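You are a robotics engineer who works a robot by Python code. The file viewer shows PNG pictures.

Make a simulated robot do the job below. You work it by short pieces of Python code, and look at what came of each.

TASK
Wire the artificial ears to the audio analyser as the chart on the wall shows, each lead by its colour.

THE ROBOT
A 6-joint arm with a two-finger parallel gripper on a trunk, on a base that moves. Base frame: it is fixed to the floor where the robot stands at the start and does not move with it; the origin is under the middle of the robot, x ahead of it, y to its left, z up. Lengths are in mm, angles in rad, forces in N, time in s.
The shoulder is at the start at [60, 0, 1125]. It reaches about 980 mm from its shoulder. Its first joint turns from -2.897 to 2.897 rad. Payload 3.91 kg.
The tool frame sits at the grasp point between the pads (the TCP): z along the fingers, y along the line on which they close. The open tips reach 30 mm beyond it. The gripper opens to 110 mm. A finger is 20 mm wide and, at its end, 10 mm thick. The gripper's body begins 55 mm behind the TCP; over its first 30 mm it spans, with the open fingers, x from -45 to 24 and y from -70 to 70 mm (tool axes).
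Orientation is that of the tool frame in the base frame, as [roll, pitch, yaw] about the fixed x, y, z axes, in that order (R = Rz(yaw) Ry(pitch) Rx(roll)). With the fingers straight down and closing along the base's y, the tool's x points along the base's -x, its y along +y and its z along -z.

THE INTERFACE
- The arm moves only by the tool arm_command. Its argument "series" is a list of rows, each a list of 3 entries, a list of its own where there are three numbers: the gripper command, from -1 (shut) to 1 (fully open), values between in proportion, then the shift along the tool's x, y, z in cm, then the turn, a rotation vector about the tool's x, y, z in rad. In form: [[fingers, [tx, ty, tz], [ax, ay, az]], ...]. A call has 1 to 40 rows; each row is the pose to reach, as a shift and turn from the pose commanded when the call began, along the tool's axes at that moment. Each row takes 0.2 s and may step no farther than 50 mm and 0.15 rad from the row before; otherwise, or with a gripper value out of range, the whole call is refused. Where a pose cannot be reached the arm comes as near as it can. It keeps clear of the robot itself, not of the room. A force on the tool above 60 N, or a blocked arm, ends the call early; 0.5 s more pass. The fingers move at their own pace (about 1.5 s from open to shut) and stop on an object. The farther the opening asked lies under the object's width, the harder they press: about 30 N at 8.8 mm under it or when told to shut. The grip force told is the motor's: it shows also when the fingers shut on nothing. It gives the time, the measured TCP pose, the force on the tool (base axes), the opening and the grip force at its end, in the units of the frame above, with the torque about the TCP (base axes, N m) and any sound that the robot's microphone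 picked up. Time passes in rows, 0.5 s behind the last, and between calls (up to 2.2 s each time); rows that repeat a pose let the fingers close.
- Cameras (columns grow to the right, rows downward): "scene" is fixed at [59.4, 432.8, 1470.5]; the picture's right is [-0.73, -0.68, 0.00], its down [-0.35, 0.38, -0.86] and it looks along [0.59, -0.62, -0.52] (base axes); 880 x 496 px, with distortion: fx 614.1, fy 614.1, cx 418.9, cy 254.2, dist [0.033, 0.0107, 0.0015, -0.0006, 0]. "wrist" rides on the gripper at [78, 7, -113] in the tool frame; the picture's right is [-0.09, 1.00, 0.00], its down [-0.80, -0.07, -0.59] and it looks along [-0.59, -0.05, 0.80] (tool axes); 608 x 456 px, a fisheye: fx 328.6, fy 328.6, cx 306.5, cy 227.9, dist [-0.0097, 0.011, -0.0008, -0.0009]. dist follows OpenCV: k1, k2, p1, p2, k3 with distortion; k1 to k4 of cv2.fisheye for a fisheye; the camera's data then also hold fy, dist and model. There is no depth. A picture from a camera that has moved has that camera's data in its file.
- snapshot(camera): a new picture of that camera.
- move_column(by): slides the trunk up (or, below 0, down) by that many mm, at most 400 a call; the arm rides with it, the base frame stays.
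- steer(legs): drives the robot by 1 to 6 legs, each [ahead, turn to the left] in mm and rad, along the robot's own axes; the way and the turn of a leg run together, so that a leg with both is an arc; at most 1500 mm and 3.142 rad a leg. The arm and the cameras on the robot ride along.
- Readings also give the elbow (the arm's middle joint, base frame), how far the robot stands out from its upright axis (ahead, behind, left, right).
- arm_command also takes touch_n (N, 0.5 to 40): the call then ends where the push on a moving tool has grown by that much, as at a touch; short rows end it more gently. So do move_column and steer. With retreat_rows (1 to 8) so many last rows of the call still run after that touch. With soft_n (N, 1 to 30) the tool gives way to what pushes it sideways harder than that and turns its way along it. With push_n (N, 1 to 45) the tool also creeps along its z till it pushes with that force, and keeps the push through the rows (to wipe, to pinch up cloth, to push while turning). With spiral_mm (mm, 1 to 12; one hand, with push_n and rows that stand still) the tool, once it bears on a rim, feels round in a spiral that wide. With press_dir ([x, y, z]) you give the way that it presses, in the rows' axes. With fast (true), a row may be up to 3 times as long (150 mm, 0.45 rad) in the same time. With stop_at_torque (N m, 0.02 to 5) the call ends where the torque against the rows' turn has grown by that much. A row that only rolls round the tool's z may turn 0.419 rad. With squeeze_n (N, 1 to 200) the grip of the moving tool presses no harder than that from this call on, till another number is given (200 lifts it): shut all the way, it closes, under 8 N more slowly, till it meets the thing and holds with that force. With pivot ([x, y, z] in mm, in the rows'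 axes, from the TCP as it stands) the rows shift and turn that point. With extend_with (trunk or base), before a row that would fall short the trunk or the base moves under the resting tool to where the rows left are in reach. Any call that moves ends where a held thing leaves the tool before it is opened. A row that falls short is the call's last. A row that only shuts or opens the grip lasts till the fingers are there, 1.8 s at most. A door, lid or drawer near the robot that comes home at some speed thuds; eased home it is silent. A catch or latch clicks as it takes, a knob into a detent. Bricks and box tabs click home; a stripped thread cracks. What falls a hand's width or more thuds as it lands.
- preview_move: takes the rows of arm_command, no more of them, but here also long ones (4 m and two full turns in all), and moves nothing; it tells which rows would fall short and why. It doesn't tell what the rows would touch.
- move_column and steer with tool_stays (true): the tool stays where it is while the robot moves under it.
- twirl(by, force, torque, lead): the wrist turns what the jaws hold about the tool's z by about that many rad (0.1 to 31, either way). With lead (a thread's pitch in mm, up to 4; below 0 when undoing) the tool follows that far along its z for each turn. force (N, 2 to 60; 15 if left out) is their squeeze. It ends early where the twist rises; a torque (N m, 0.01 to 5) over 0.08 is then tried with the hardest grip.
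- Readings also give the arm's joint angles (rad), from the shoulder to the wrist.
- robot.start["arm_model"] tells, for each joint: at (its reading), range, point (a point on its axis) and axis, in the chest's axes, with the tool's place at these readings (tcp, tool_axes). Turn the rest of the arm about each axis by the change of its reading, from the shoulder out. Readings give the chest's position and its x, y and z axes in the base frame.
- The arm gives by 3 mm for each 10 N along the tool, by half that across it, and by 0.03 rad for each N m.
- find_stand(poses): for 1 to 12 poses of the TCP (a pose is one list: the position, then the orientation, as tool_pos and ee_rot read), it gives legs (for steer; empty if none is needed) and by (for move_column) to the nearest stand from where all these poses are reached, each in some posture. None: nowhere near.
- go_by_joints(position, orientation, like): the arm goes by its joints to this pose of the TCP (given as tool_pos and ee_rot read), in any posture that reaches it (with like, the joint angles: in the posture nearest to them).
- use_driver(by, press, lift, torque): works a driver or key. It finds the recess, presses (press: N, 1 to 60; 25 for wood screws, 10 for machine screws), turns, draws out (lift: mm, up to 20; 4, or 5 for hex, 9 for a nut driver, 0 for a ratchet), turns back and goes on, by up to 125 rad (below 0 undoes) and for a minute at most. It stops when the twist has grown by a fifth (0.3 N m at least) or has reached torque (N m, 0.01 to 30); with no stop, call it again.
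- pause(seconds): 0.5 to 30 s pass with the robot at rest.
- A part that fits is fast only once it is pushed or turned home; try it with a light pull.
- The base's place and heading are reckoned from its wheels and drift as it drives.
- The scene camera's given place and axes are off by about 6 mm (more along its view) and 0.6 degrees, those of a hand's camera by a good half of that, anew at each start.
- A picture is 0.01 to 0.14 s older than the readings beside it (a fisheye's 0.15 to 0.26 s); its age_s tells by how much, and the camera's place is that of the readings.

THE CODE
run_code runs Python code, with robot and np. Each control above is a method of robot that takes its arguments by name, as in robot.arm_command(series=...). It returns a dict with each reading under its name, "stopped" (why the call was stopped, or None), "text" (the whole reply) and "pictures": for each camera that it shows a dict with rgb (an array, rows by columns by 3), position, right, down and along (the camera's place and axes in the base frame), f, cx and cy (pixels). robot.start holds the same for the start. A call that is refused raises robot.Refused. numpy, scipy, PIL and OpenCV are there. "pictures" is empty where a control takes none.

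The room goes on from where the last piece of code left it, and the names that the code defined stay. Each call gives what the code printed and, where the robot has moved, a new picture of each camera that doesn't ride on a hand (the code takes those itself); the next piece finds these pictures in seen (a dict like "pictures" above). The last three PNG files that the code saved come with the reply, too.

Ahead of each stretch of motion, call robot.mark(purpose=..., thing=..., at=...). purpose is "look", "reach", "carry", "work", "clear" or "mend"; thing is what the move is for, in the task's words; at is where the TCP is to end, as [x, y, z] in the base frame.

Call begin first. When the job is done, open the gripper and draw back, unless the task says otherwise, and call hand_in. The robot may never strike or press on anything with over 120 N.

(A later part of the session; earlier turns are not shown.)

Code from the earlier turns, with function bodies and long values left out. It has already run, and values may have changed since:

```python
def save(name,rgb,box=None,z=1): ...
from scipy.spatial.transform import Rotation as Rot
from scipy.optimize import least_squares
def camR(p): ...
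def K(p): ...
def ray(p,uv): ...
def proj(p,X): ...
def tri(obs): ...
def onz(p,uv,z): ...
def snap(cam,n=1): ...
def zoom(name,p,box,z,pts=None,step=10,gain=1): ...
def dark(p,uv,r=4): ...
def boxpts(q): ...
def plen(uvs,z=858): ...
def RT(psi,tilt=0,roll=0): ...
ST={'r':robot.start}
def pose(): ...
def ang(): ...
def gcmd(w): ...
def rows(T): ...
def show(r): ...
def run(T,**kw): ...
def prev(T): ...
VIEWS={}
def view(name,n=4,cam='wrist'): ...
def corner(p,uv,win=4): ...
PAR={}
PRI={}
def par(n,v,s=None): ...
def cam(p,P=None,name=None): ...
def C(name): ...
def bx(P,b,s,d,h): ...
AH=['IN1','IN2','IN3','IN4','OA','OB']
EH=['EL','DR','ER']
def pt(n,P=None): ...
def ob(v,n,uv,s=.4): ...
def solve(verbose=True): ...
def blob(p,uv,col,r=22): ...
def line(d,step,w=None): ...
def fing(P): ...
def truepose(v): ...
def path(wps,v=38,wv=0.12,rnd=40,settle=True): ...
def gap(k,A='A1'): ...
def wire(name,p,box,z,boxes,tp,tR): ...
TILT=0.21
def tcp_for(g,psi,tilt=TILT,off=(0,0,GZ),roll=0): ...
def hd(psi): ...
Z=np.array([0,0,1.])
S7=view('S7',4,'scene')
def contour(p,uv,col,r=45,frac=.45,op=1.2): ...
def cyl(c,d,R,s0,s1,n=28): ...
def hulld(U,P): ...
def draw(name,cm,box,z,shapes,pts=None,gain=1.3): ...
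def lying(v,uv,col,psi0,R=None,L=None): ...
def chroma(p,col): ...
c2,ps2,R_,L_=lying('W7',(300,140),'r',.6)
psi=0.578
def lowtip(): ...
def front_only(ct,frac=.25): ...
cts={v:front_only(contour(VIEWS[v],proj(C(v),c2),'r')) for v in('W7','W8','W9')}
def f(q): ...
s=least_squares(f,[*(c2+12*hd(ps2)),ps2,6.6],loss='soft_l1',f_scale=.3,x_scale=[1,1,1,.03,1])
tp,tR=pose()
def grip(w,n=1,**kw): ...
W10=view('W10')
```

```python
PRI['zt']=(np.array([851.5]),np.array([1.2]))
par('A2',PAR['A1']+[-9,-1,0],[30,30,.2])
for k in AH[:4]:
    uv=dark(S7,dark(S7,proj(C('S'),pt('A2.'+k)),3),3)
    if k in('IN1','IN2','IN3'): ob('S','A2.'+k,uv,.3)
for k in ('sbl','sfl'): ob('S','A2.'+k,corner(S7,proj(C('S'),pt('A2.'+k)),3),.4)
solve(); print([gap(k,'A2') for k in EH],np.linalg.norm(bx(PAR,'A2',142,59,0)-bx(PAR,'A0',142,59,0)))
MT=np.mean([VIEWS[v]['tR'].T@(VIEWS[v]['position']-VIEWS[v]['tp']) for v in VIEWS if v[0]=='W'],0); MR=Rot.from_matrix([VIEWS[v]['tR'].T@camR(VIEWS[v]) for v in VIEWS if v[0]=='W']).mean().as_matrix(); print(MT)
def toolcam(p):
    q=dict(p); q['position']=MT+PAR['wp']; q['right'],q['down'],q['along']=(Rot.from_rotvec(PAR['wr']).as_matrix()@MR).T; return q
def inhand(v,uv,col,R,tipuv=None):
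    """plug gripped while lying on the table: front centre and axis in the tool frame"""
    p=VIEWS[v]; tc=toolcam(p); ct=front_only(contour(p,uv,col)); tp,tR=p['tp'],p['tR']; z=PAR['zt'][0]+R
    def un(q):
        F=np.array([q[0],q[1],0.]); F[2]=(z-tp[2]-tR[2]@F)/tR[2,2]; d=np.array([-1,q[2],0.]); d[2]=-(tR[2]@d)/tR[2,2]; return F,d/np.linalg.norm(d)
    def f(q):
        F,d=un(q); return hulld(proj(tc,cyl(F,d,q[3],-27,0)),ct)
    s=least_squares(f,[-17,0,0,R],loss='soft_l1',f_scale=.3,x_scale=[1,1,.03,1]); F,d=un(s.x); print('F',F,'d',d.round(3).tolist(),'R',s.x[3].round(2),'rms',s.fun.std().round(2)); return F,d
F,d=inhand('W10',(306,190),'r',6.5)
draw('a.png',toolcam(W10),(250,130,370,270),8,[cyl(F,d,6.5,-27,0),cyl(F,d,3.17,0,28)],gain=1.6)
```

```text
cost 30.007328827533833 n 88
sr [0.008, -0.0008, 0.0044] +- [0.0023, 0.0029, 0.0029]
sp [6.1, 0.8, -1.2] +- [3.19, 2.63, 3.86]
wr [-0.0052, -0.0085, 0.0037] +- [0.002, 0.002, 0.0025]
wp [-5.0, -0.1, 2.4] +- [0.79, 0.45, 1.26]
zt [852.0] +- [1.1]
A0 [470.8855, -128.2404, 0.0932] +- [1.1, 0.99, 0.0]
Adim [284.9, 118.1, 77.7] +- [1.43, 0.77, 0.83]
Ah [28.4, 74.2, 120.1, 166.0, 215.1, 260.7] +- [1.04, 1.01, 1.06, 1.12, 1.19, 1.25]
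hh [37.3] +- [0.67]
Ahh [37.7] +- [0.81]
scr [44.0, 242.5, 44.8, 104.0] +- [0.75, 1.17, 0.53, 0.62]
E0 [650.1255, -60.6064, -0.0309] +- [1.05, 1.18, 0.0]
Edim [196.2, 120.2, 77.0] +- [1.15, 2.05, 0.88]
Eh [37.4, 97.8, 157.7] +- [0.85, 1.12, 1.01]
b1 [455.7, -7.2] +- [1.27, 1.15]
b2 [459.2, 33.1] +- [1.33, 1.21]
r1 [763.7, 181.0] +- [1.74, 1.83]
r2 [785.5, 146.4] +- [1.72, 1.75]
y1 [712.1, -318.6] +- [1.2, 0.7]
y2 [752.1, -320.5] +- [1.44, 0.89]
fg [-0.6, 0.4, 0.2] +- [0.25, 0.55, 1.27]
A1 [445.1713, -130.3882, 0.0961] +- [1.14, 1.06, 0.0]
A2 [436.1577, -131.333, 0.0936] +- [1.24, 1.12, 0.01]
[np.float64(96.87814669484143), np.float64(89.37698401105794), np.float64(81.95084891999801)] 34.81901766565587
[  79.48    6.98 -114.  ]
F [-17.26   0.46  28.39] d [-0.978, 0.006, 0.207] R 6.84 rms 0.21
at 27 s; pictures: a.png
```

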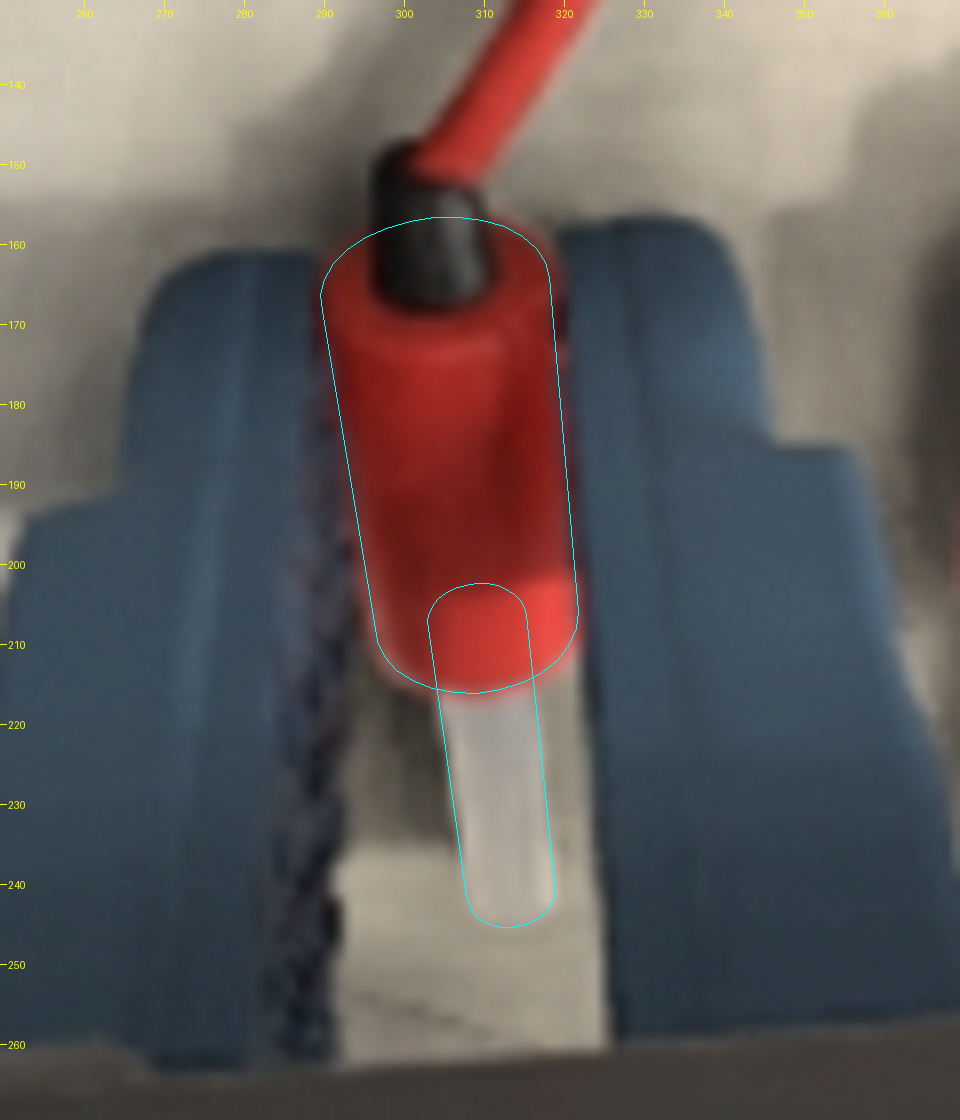

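```python
HELD={'F':F,'d':d,'pin':29,'R':6.5}
def tip(): return HELD['F']+HELD['pin']*HELD['d']
def insang(a):
    d=HELD['d']; return (a-np.arctan2(d[1],np.hypot(d[0],d[2])),np.arctan2(d[2],-d[0]))
def tcp_tip(X,a): return np.array(X,float)-RT(*insang(a))@tip()
aE=PAR['E0'][2]; H=pt('E0.ER'); pre=tcp_tip(H-8*hd(aE),aE); A=insang(aE); print(H,pre,A)
p0,_=pose()
T=path([(p0+50*Z-8*hd(psi),(psi,TILT),0),((690,30,975),(.3,TILT),0),((pre[0]+2,-110,982),A,0),(pre+62*Z,A,0)],v=26,rnd=[30,60,50])
robot.mark(purpose='carry',thing='red lead, first plug, to EAR R',at=pre.round(1).tolist())
r=run(T)
W11=view('W11'); S11=view('S11',4,'scene')
draw('a.png',toolcam(W11),(100,40,600,290),3,[cyl(F,d,6.5,-27,0),cyl(F,d,3.17,0,28)],gain=1.4,pts=proj(C('W11'),[pt('E0.'+k) for k in EH]))
```

```text
[ 645.26 -218.2   889.29] [ 585.5  -216.68  913.48] (np.float64(-0.036671723522514105), np.float64(0.2090033935770678))
stopped: None | t 31.3 pos [585.7, -218.3, 973.6] ang [-0.034, 0.21, 0.002] F [-0.1, 0.6, 0.2] T [0.01, 0.02, -0.03] w 12.5 30.2 q [0.422, 0.613, 0.0, 1.824, 0.164, 0.518, -0.525]
  > joints allow a turn about the tool's z of: [3.491, -2.443]
  > stops so far: 1, the hardest at 66 N
at 31 s; pictures: scene, a.png
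```

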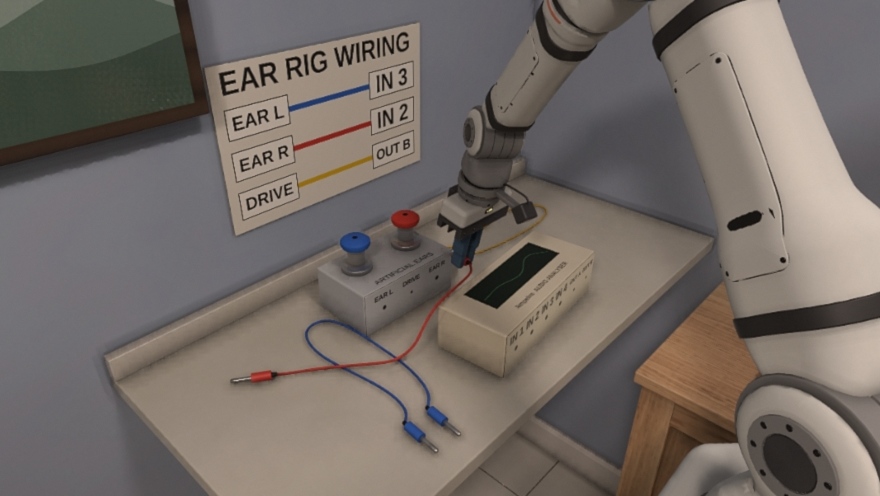

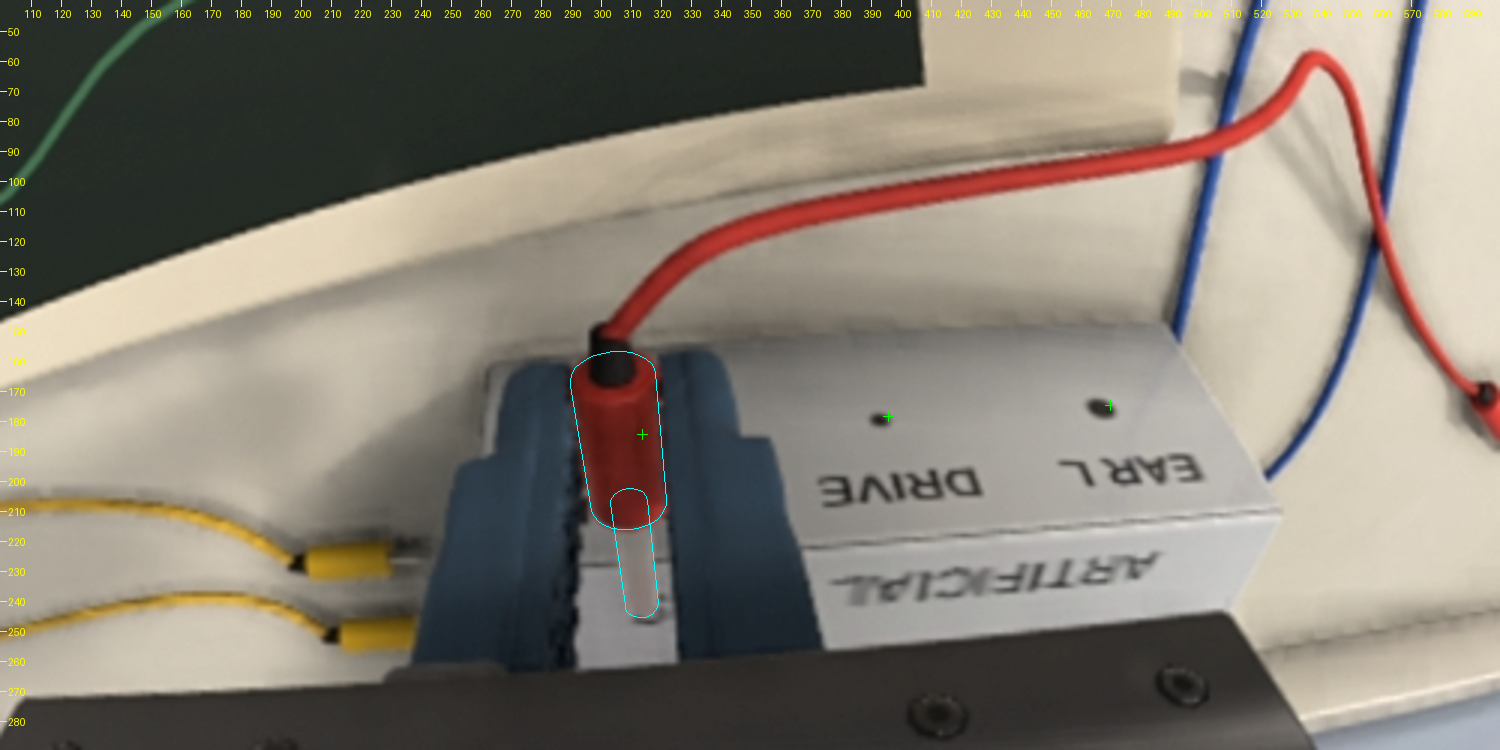

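```python
r=run(path([(pre,A,0)],v=5,wv=.03),touch_n=4)
W12=view('W12',6); S12=view('S12',4,'scene')
draw('a.png',toolcam(W12),(270,190,360,275),12,[cyl(F,d,6.5,-27,0),cyl(F,d,3.17,0,28)],gain=1.8,pts=proj(C('W12'),[pt('E0.'+k) for k in EH]))
zoom('b.png',W12,(100,40,608,310),3,step=20,gain=1.4,pts=proj(C('W12'),[pt('E0.'+k) for k in EH]))
```

```text
stopped: stopped in row 8: the force on the tool changed by as much as was asked; the commanded pose now lies on the row's line, as far along as the tool got | t 33.5 pos [583.9, -217.7, 946.9] ang [-0.034, 0.208, 0.002] F [-0.9, 1.1, 1.0] T [0.02, 0.04, -0.03] w 12.5 30.5 q [0.422, 0.656, 0.0, 1.833, 0.18, 0.466, -0.543]
  > joints allow a turn about the tool's z of: [3.491, -2.443]
  > stops so far: 1, the hardest at 66 N
  > stopped in row 8: the force on the tool changed by as much as was asked; the commanded pose now lies on the row's line, as far along as the tool got
at 34 s; pictures: scene, a.png, b.png
```

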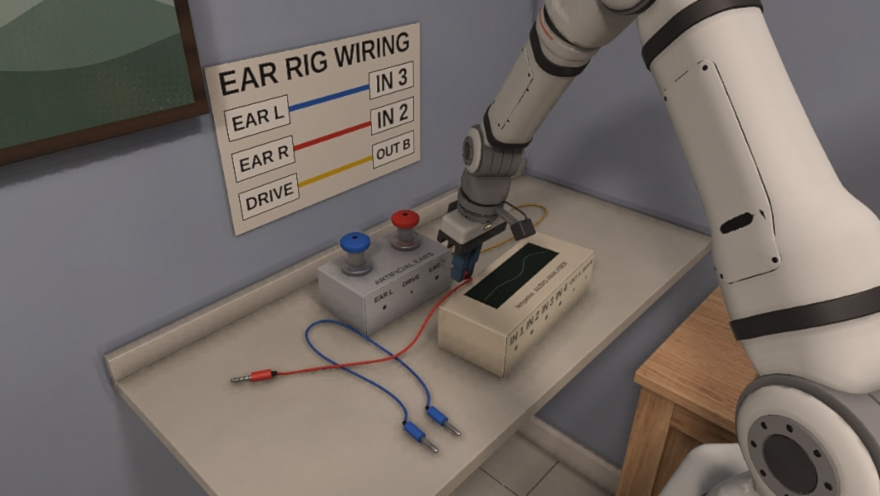

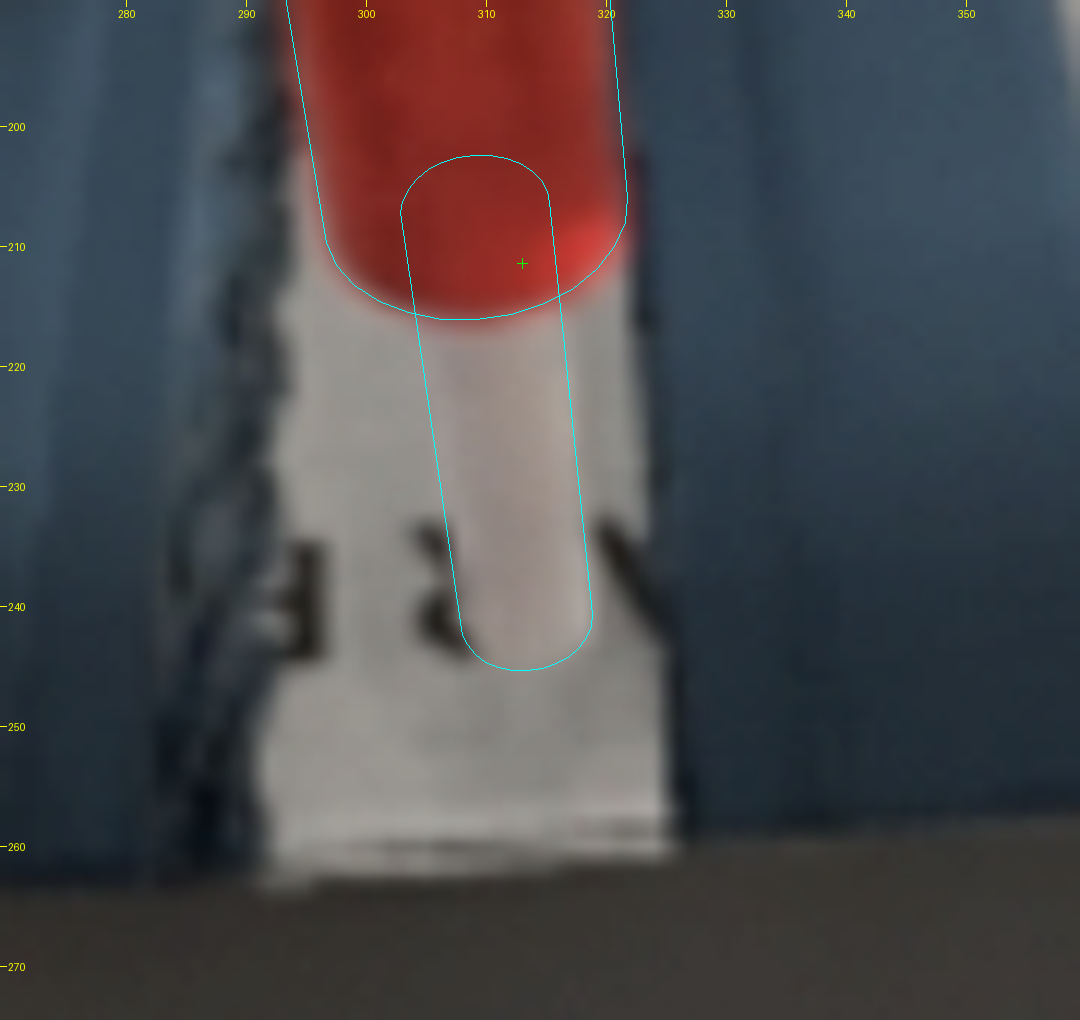

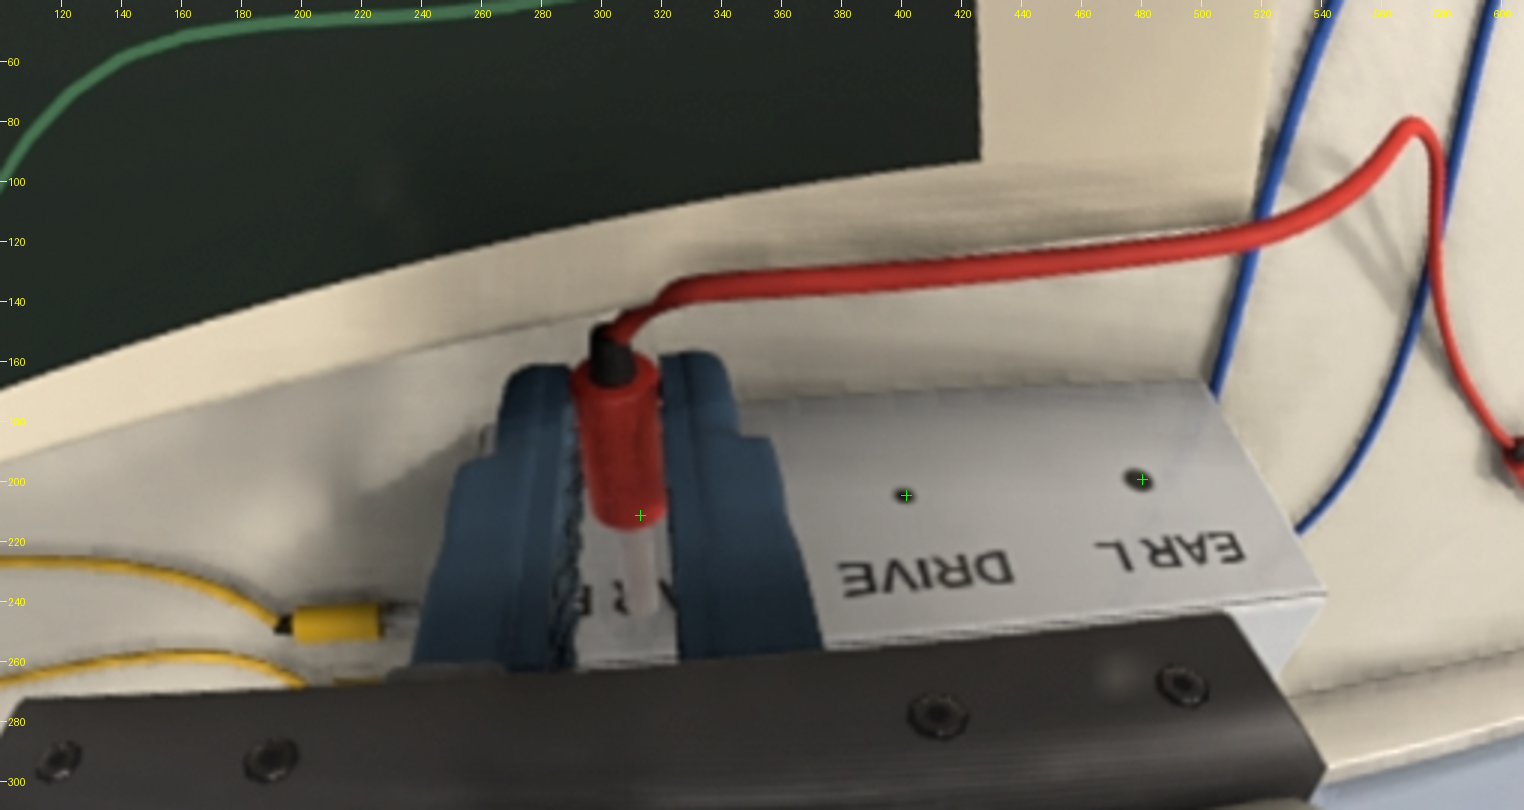

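```python
pre=tcp_tip(H-5*hd(aE),aE); p0,_=pose()
r=run(path([(np.r_[pre[:2],p0[2]-2],A,0),(pre,A,0)],v=4,wv=.03,rnd=3),touch_n=8)
W12=view('W12',6); S12=view('S12',4,'scene')
draw('a.png',toolcam(W12),(270,190,360,275),12,[cyl(F,d,6.5,-27,0),cyl(F,d,3.17,0,28)],gain=1.8,pts=proj(C('W12'),[pt('E0.'+k) for k in EH]))
zoom('b.png',W12,(100,40,608,310),3,step=20,gain=1.4,pts=proj(C('W12'),[pt('E0.'+k) for k in EH]))
print(pre)
```

```text
stopped: stopped in row 6: the force on the tool changed by as much as was asked; the commanded pose now lies on the row's line, as far along as the tool got | t 35.3 pos [589.0, -215.6, 939.4] ang [-0.042, 0.197, 0.006] F [-3.7, 1.1, 4.9] T [0.06, 0.17, 0.02] w 12.5 30.2 q [0.415, 0.677, 0.0, 1.813, 0.168, 0.476, -0.515]
  > joints allow a turn about the tool's z of: [3.491, -2.443]
  > stops so far: 1, the hardest at 66 N
  > stopped in row 6: the force on the tool changed by as much as was asked; the commanded pose now lies on the row's line, as far along as the tool got
[ 588.5  -216.77  913.48]
at 35 s; pictures: scene, a.png, b.png
```

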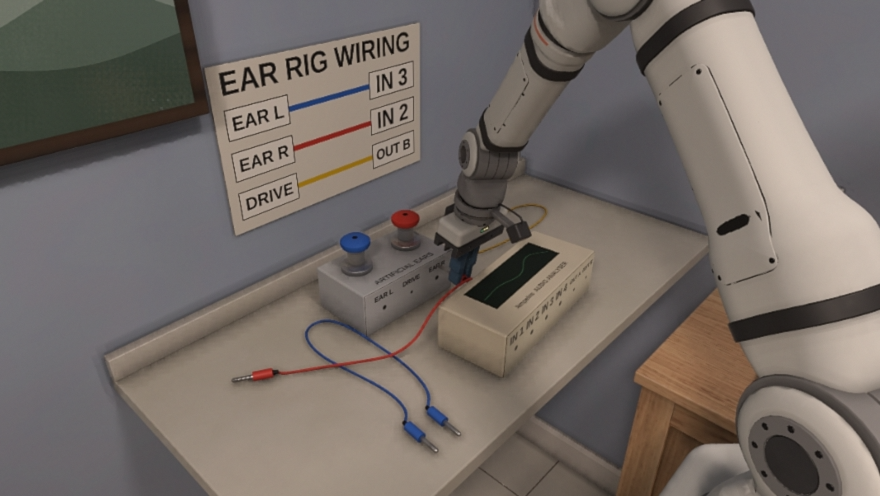

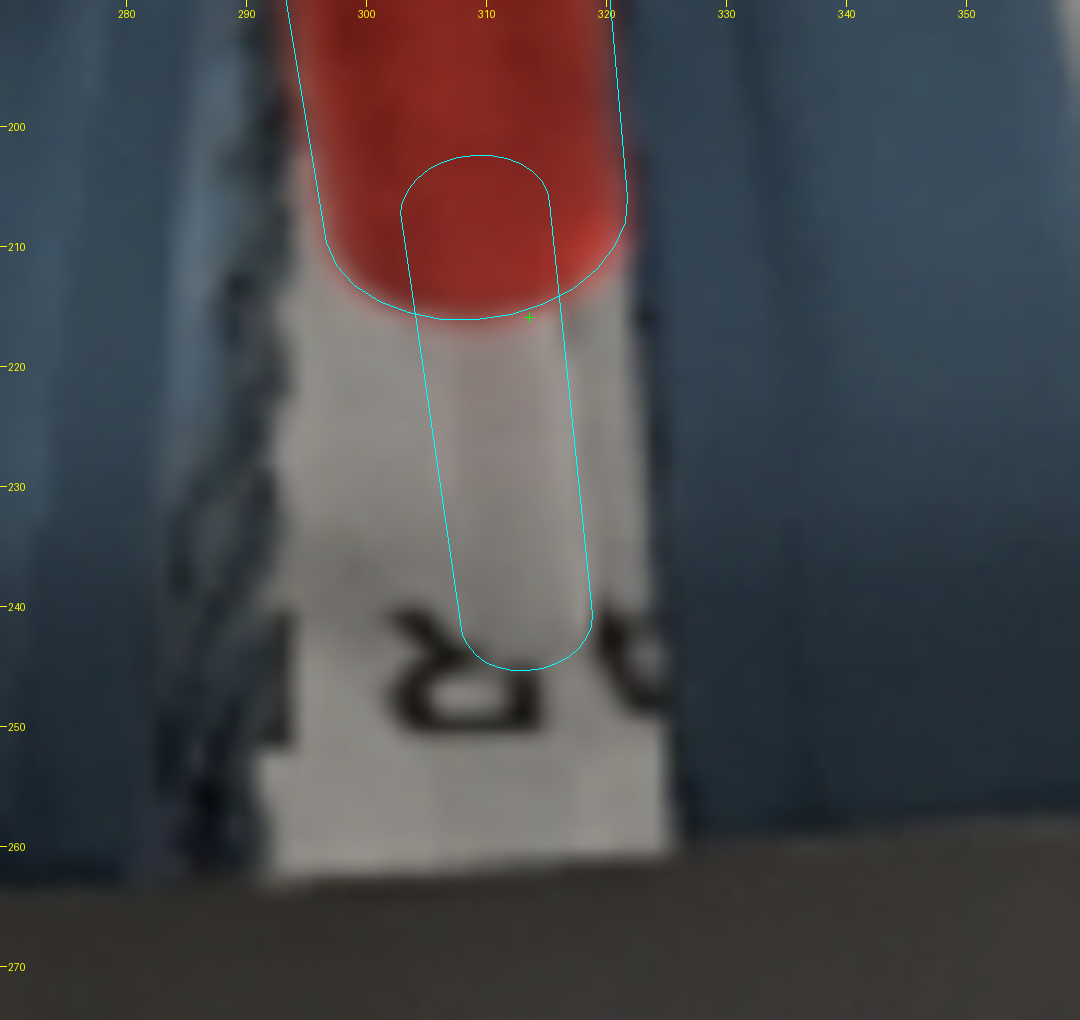

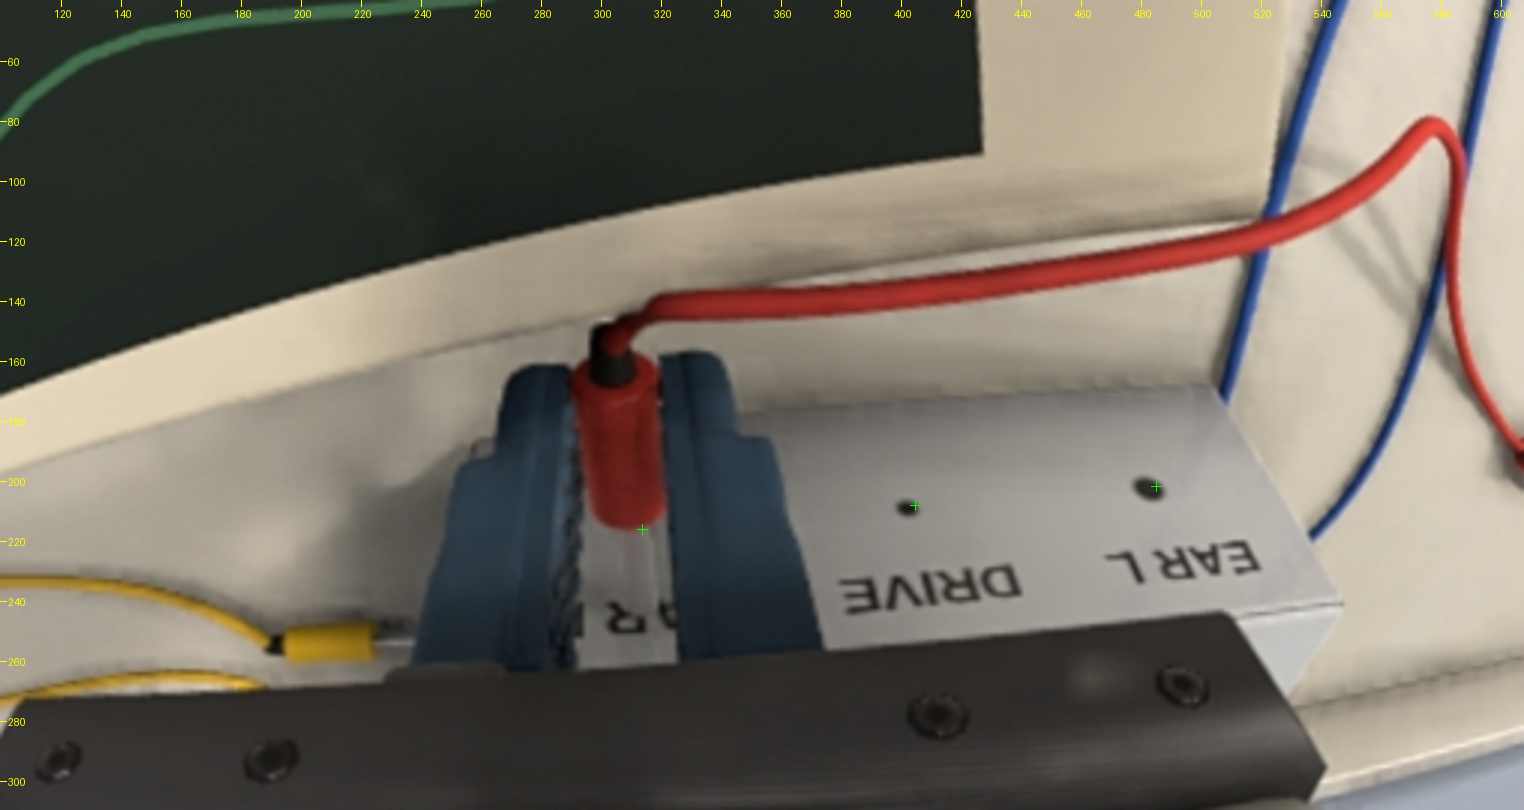

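```python
def ppath(wps,piv,**kw):
    """like path, but the way-points are those of a point piv (tool frame)"""
    keep=ST['r']; tp,tR=pose(); rr=dict(keep); rr['tool_pos']=(tp+tR@piv).tolist(); ST['r']=rr
    try: T=path(wps,**kw)
    finally: ST['r']=keep
    for q in T: q[:3]-=RT(*q[3:6])@piv
    return T
def tipw(): tp,tR=pose(); return tp+tR@tip()
print(tipw())
A2=(A[0]-.72,A[1])
T=ppath([((639.5,-266,917),A2,0),((639.5,-266,H[2]),A2,0)],tip(),v=5,wv=.07,rnd=6)
robot.mark(purpose='mend',thing='red lead, its cable caught on the analyser edge',at=T[-1][:3].round(1).tolist())
print(len(T)); r=run(T,touch_n=8); print(tipw())
W13=view('W13',4)
zoom('b.png',W13,(100,0,608,310),3,step=20,gain=1.4,pts=proj(C('W13'),[pt('E0.'+k) for k in EH]))
```

```text
[ 640.46 -216.92  914.59]
20
stopped: stopped in row 9: the force on the tool changed by as much as was asked; the commanded pose now lies on the row's line, as far along as the tool got | t 37.6 pos [589.8, -222.8, 942.4] ang [-0.432, 0.198, 0.005] F [-4.9, 0.8, 3.2] T [0.05, 0.14, 0.02] w 12.5 30.1 q [0.396, 0.674, 0.0, 1.81, -0.003, 0.459, 0.038]
  > joints allow a turn about the tool's z of: [2.967, -2.967]
  > stops so far: 1, the hardest at 66 N
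  > stopped in row 9: the force on the tool changed by as much as was asked; the commanded pose now lies on the row's line, as far along as the tool got
[ 636.91 -243.63  917.64]
at 38 s; pictures: scene, b.png
```

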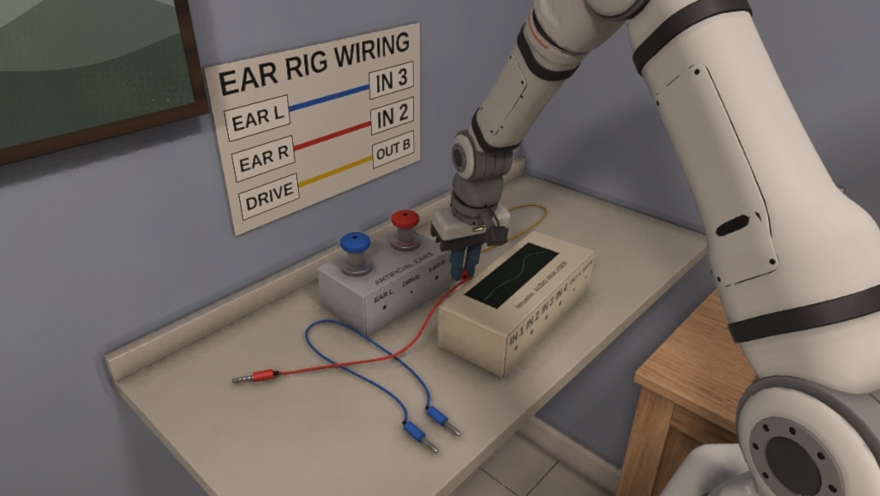

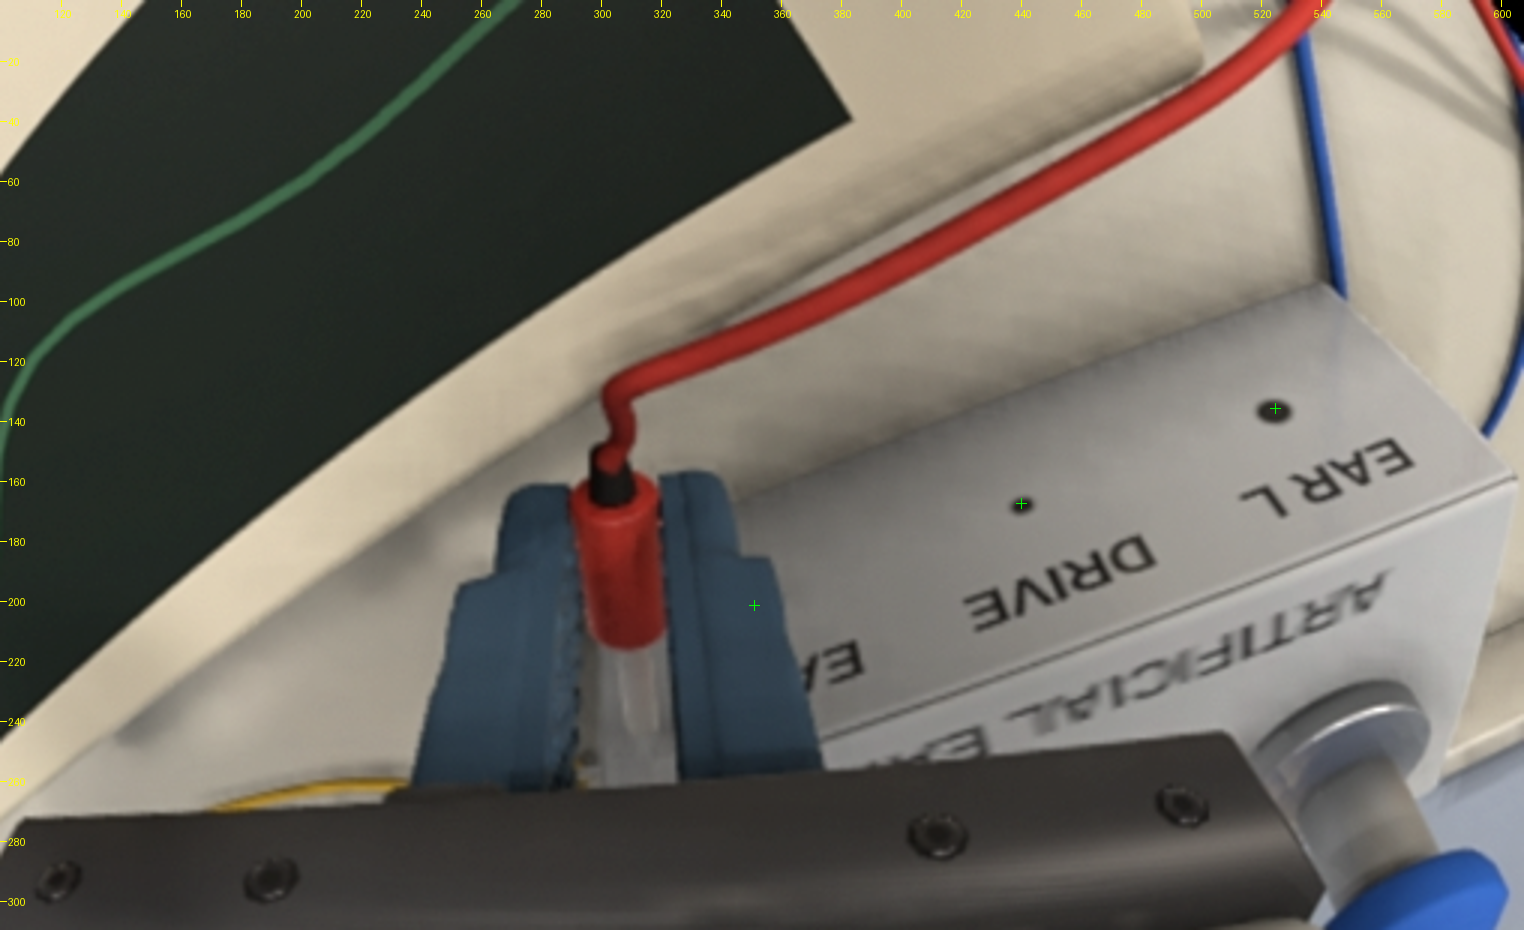

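```python
S13=view('S13',8,'scene')
def ridge(p,col,box,th):
    m=chroma(p,col); yy,xx=np.nonzero(m[box[1]:box[3],box[0]:box[2]]>th); return np.c_[xx+box[0],yy+box[1]]
# for wrist points on the cable: the depth at which the ray meets the cable in the scene picture
ms=chroma(S13,'r'); x,y,a=PAR['A2']
from scipy.ndimage import map_coordinates
for uv in [(305,130),(320,123),(350,113),(400,89),(450,60),(500,30),(530,6),(306,145)]:
    zs=np.arange(900,960,.5); X=np.array([onz(C('W13'),uv,z) for z in zs]); U=proj(C('S'),X); val=map_coordinates(ms,[U[:,1],U[:,0]],order=1)
    w=np.clip(val-.6*val.max(),0,None); z=(w*zs).sum()/w.sum(); Xc=onz(C('W13'),uv,z)
    print(uv,Xc,'behind back face',((Xc[:2]-[x,y])@[np.cos(a),np.sin(a)]-PAR['Adim'][1]).round(1),'above top',(z-PAR['zt'][0]-PAR['Adim'][2]).round(1),'s',((Xc[:2]-[x,y])@[np.sin(a),-np.cos(a)]).round(0),val.max().round())
e=np.array([bx(PAR,'A2',s,PAR['Adim'][1],PAR['Adim'][2]) for s in range(0,200,20)])
zoom('a.png',S13,(415,245,505,335),12,gain=1.5,pts=proj(C('S'),e))
zoom('b.png',W13,(270,80,390,190),9,gain=1.4,pts=proj(C('W13'),e))
```

```text
(305, 130) [ 563.74 -205.92  930.16] behind back face 1.9 above top 0.4 s 86.0 67.0
(320, 123) [ 561.51 -198.58  934.59] behind back face 0.4 above top 4.9 s 79.0 81.0
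(350, 113) [ 559.1  -186.56  941.8 ] behind back face -0.9 above top 12.1 s 66.0 102.0
(400, 89) [ 557.15 -168.37  944.28] behind back face -1.1 above top 14.6 s 48.0 94.0
(450, 60) [ 563.1  -144.91  927.31] behind back face 7.0 above top -2.4 s 25.0 79.0
(500, 30) [ 557.8  -122.38  928.93] behind back face 3.8 above top -0.8 s 2.0 84.0
(530, 6) [ 549.02 -111.85  936.67] behind back face -3.9 above top 7.0 s -9.0 84.0
(306, 145) [ 574.55 -211.43  922.38] behind back face 12.2 above top -7.3 s 93.0 88.0
at 41 s; pictures: a.png, b.png
```

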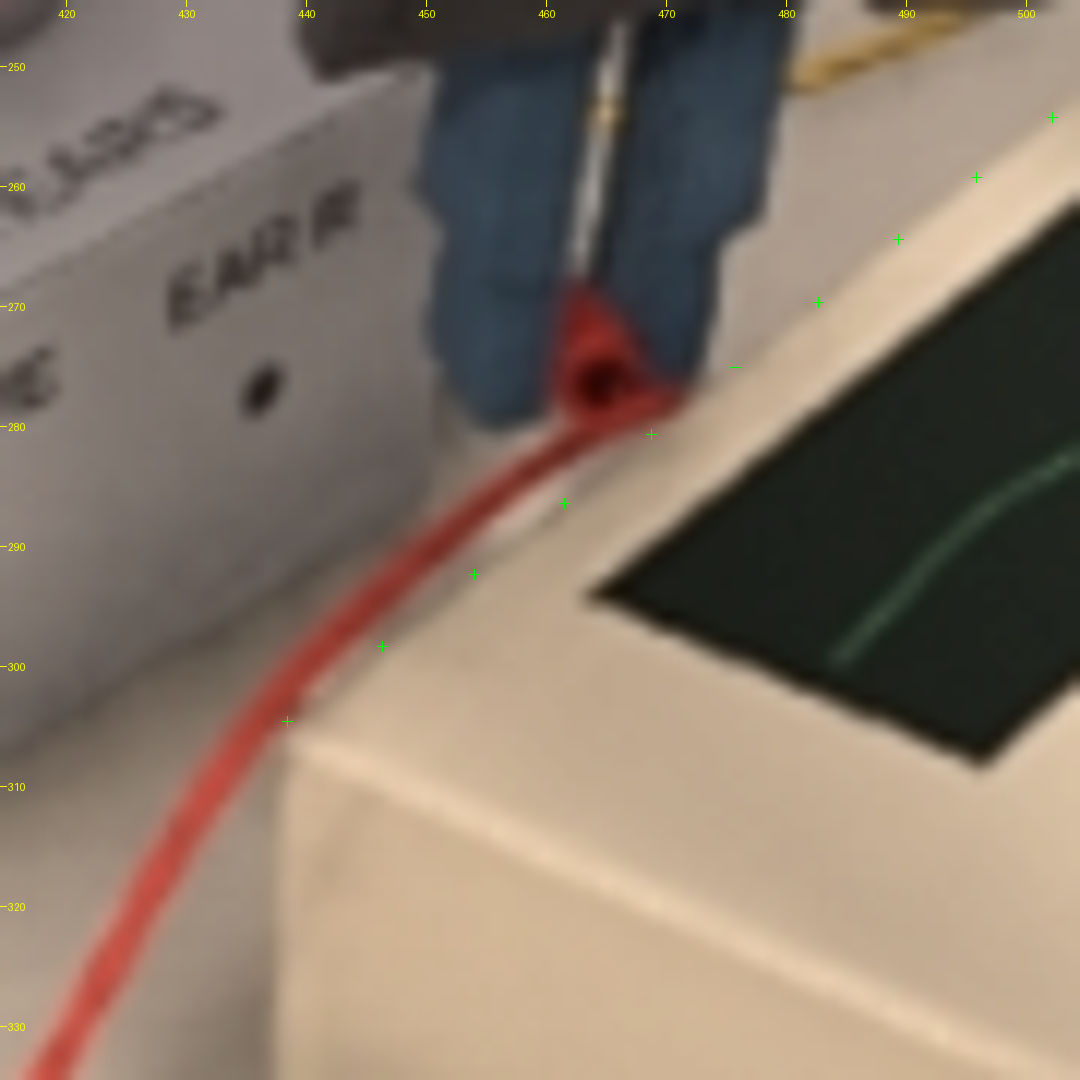

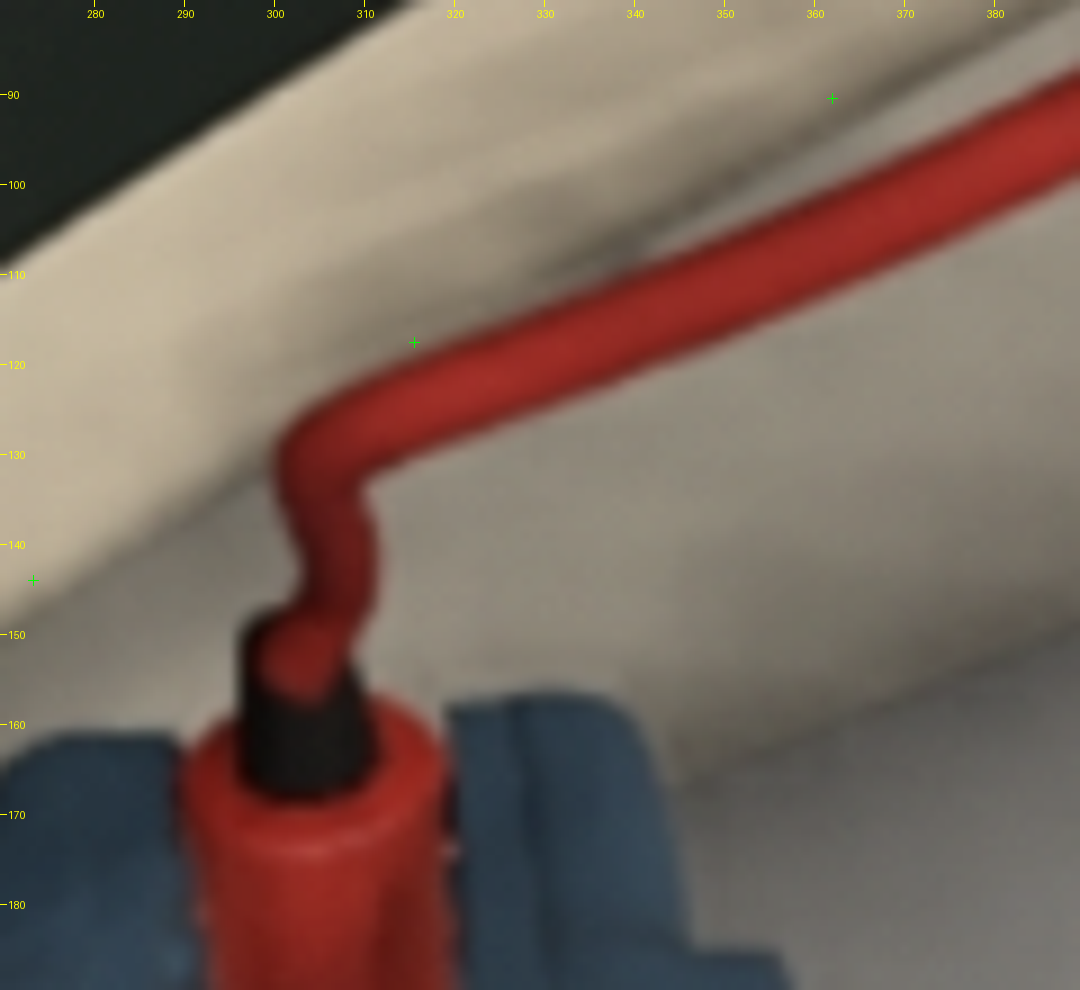

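```python
t0=tipw()
T=ppath([(t0+[-3,2,14],(-.43,A[1]),0),(t0+[0,-2,36],(-.5,A[1]),0),((648,-272,958),A2,0)],tip(),v=5,wv=.06,rnd=8)
robot.mark(purpose='mend',thing='red lead, its cable caught on the analyser edge',at=T[-1][:3].round(1).tolist())
print(len(T)); r=run(T,touch_n=10); print(tipw())
W14=view('W14',4)
zoom('b.png',W14,(100,0,608,310),3,step=20,gain=1.4,pts=proj(C('W14'),[pt('E0.'+k) for k in EH]))
```

```text
17
stopped: None | t 44.2 pos [611.1, -236.6, 979.7] ang [-0.756, 0.214, -0.003] F [-0.1, 0.3, -0.4] T [0.0, -0.03, 0.0] w 12.5 30.1 q [0.379, 0.654, 0.0, 1.714, -0.147, 0.579, 0.492]
  > joints allow a turn about the tool's z of: [2.443, -3.491]
  > stops so far: 1, the hardest at 66 N
[ 649.24 -271.79  955.76]
at 44 s; pictures: scene, b.png
```

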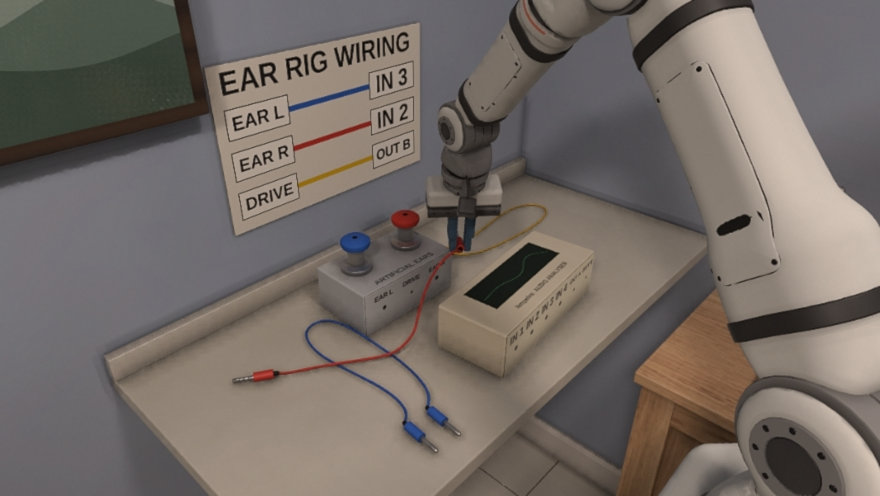

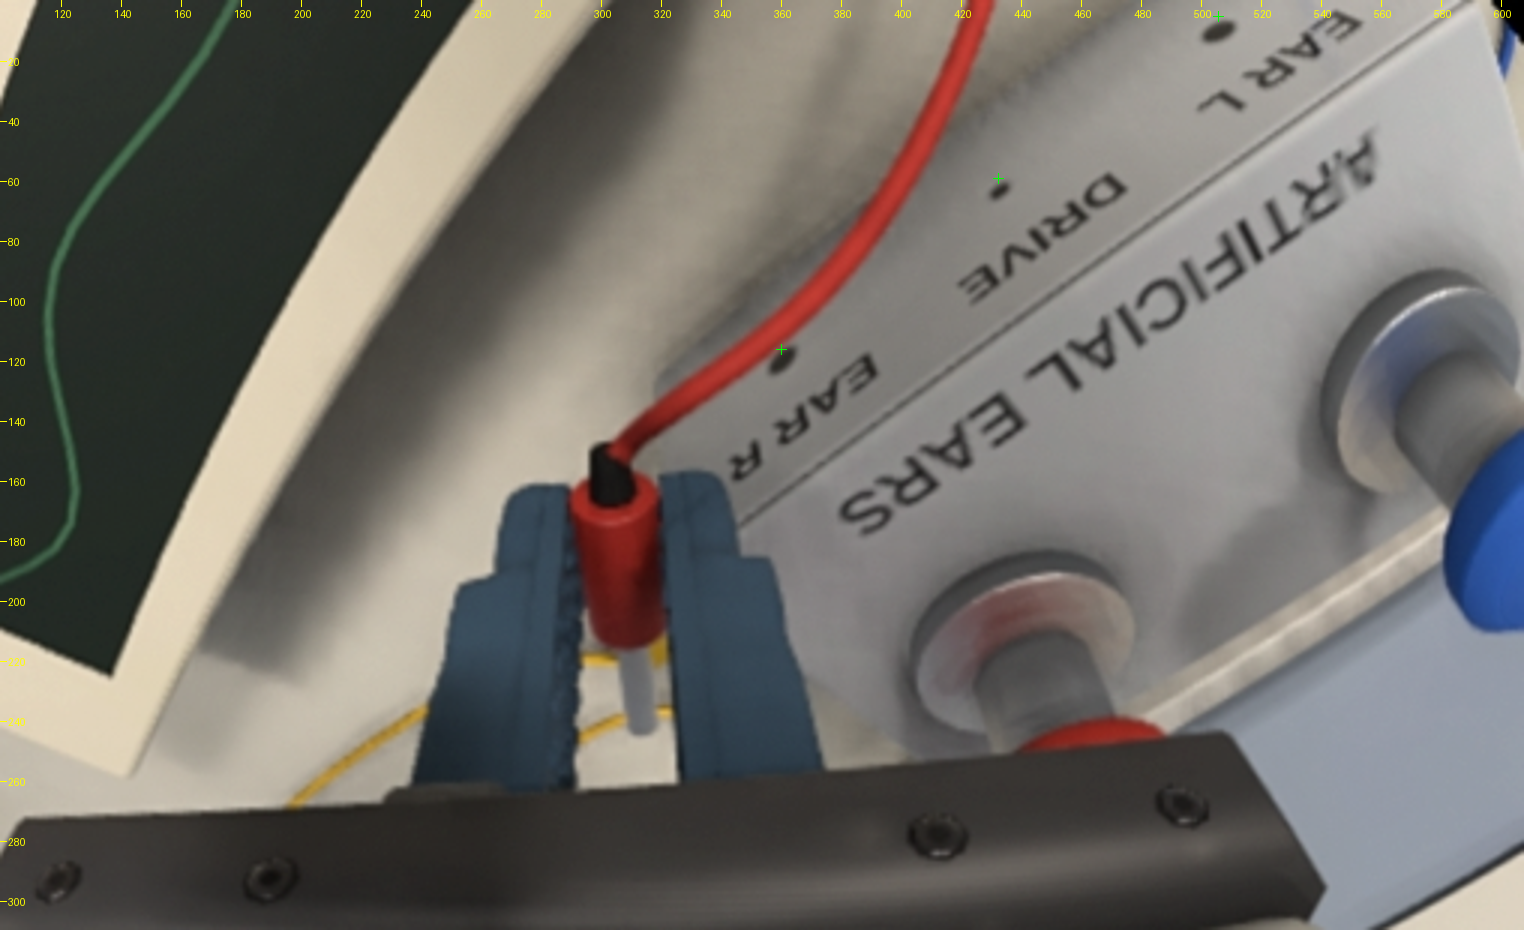

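```python
T=ppath([((639.5,-265,935),A2,0),((639,-262,902),A2,0),(H-5.5*hd(aE),A,0)],tip(),v=5,wv=.07,rnd=12)
robot.mark(purpose='carry',thing='red lead, first plug, to EAR R',at=T[-1][:3].round(1).tolist())
print(len(T)); r=run(T,touch_n=6); print(tipw(),H)
W15=view('W15',6)
draw('a.png',toolcam(W15),(270,190,360,275),12,[cyl(F,d,6.5,-27,0),cyl(F,d,3.17,0,28)],gain=1.8,pts=proj(C('W15'),[pt('E0.'+k) for k in EH]))
zoom('b.png',W15,(100,40,608,310),3,step=20,gain=1.4,pts=proj(C('W15'),[pt('E0.'+k) for k in EH]))
```

```text
25
stopped: None | t 49.5 pos [588.8, -216.5, 914.1] ang [-0.04, 0.21, 0.003] F [0.2, -0.3, 0.3] T [0.0, -0.01, -0.02] w 12.5 29.3 q [0.417, 0.721, 0.0, 1.826, 0.202, 0.407, -0.555]
  > joints allow a turn about the tool's z of: [3.491, -2.443]
  > stops so far: 1, the hardest at 66 N
[ 640.58 -217.84  889.96] [ 645.26 -218.2   889.29]
at 50 s; pictures: scene, a.png, b.png
```

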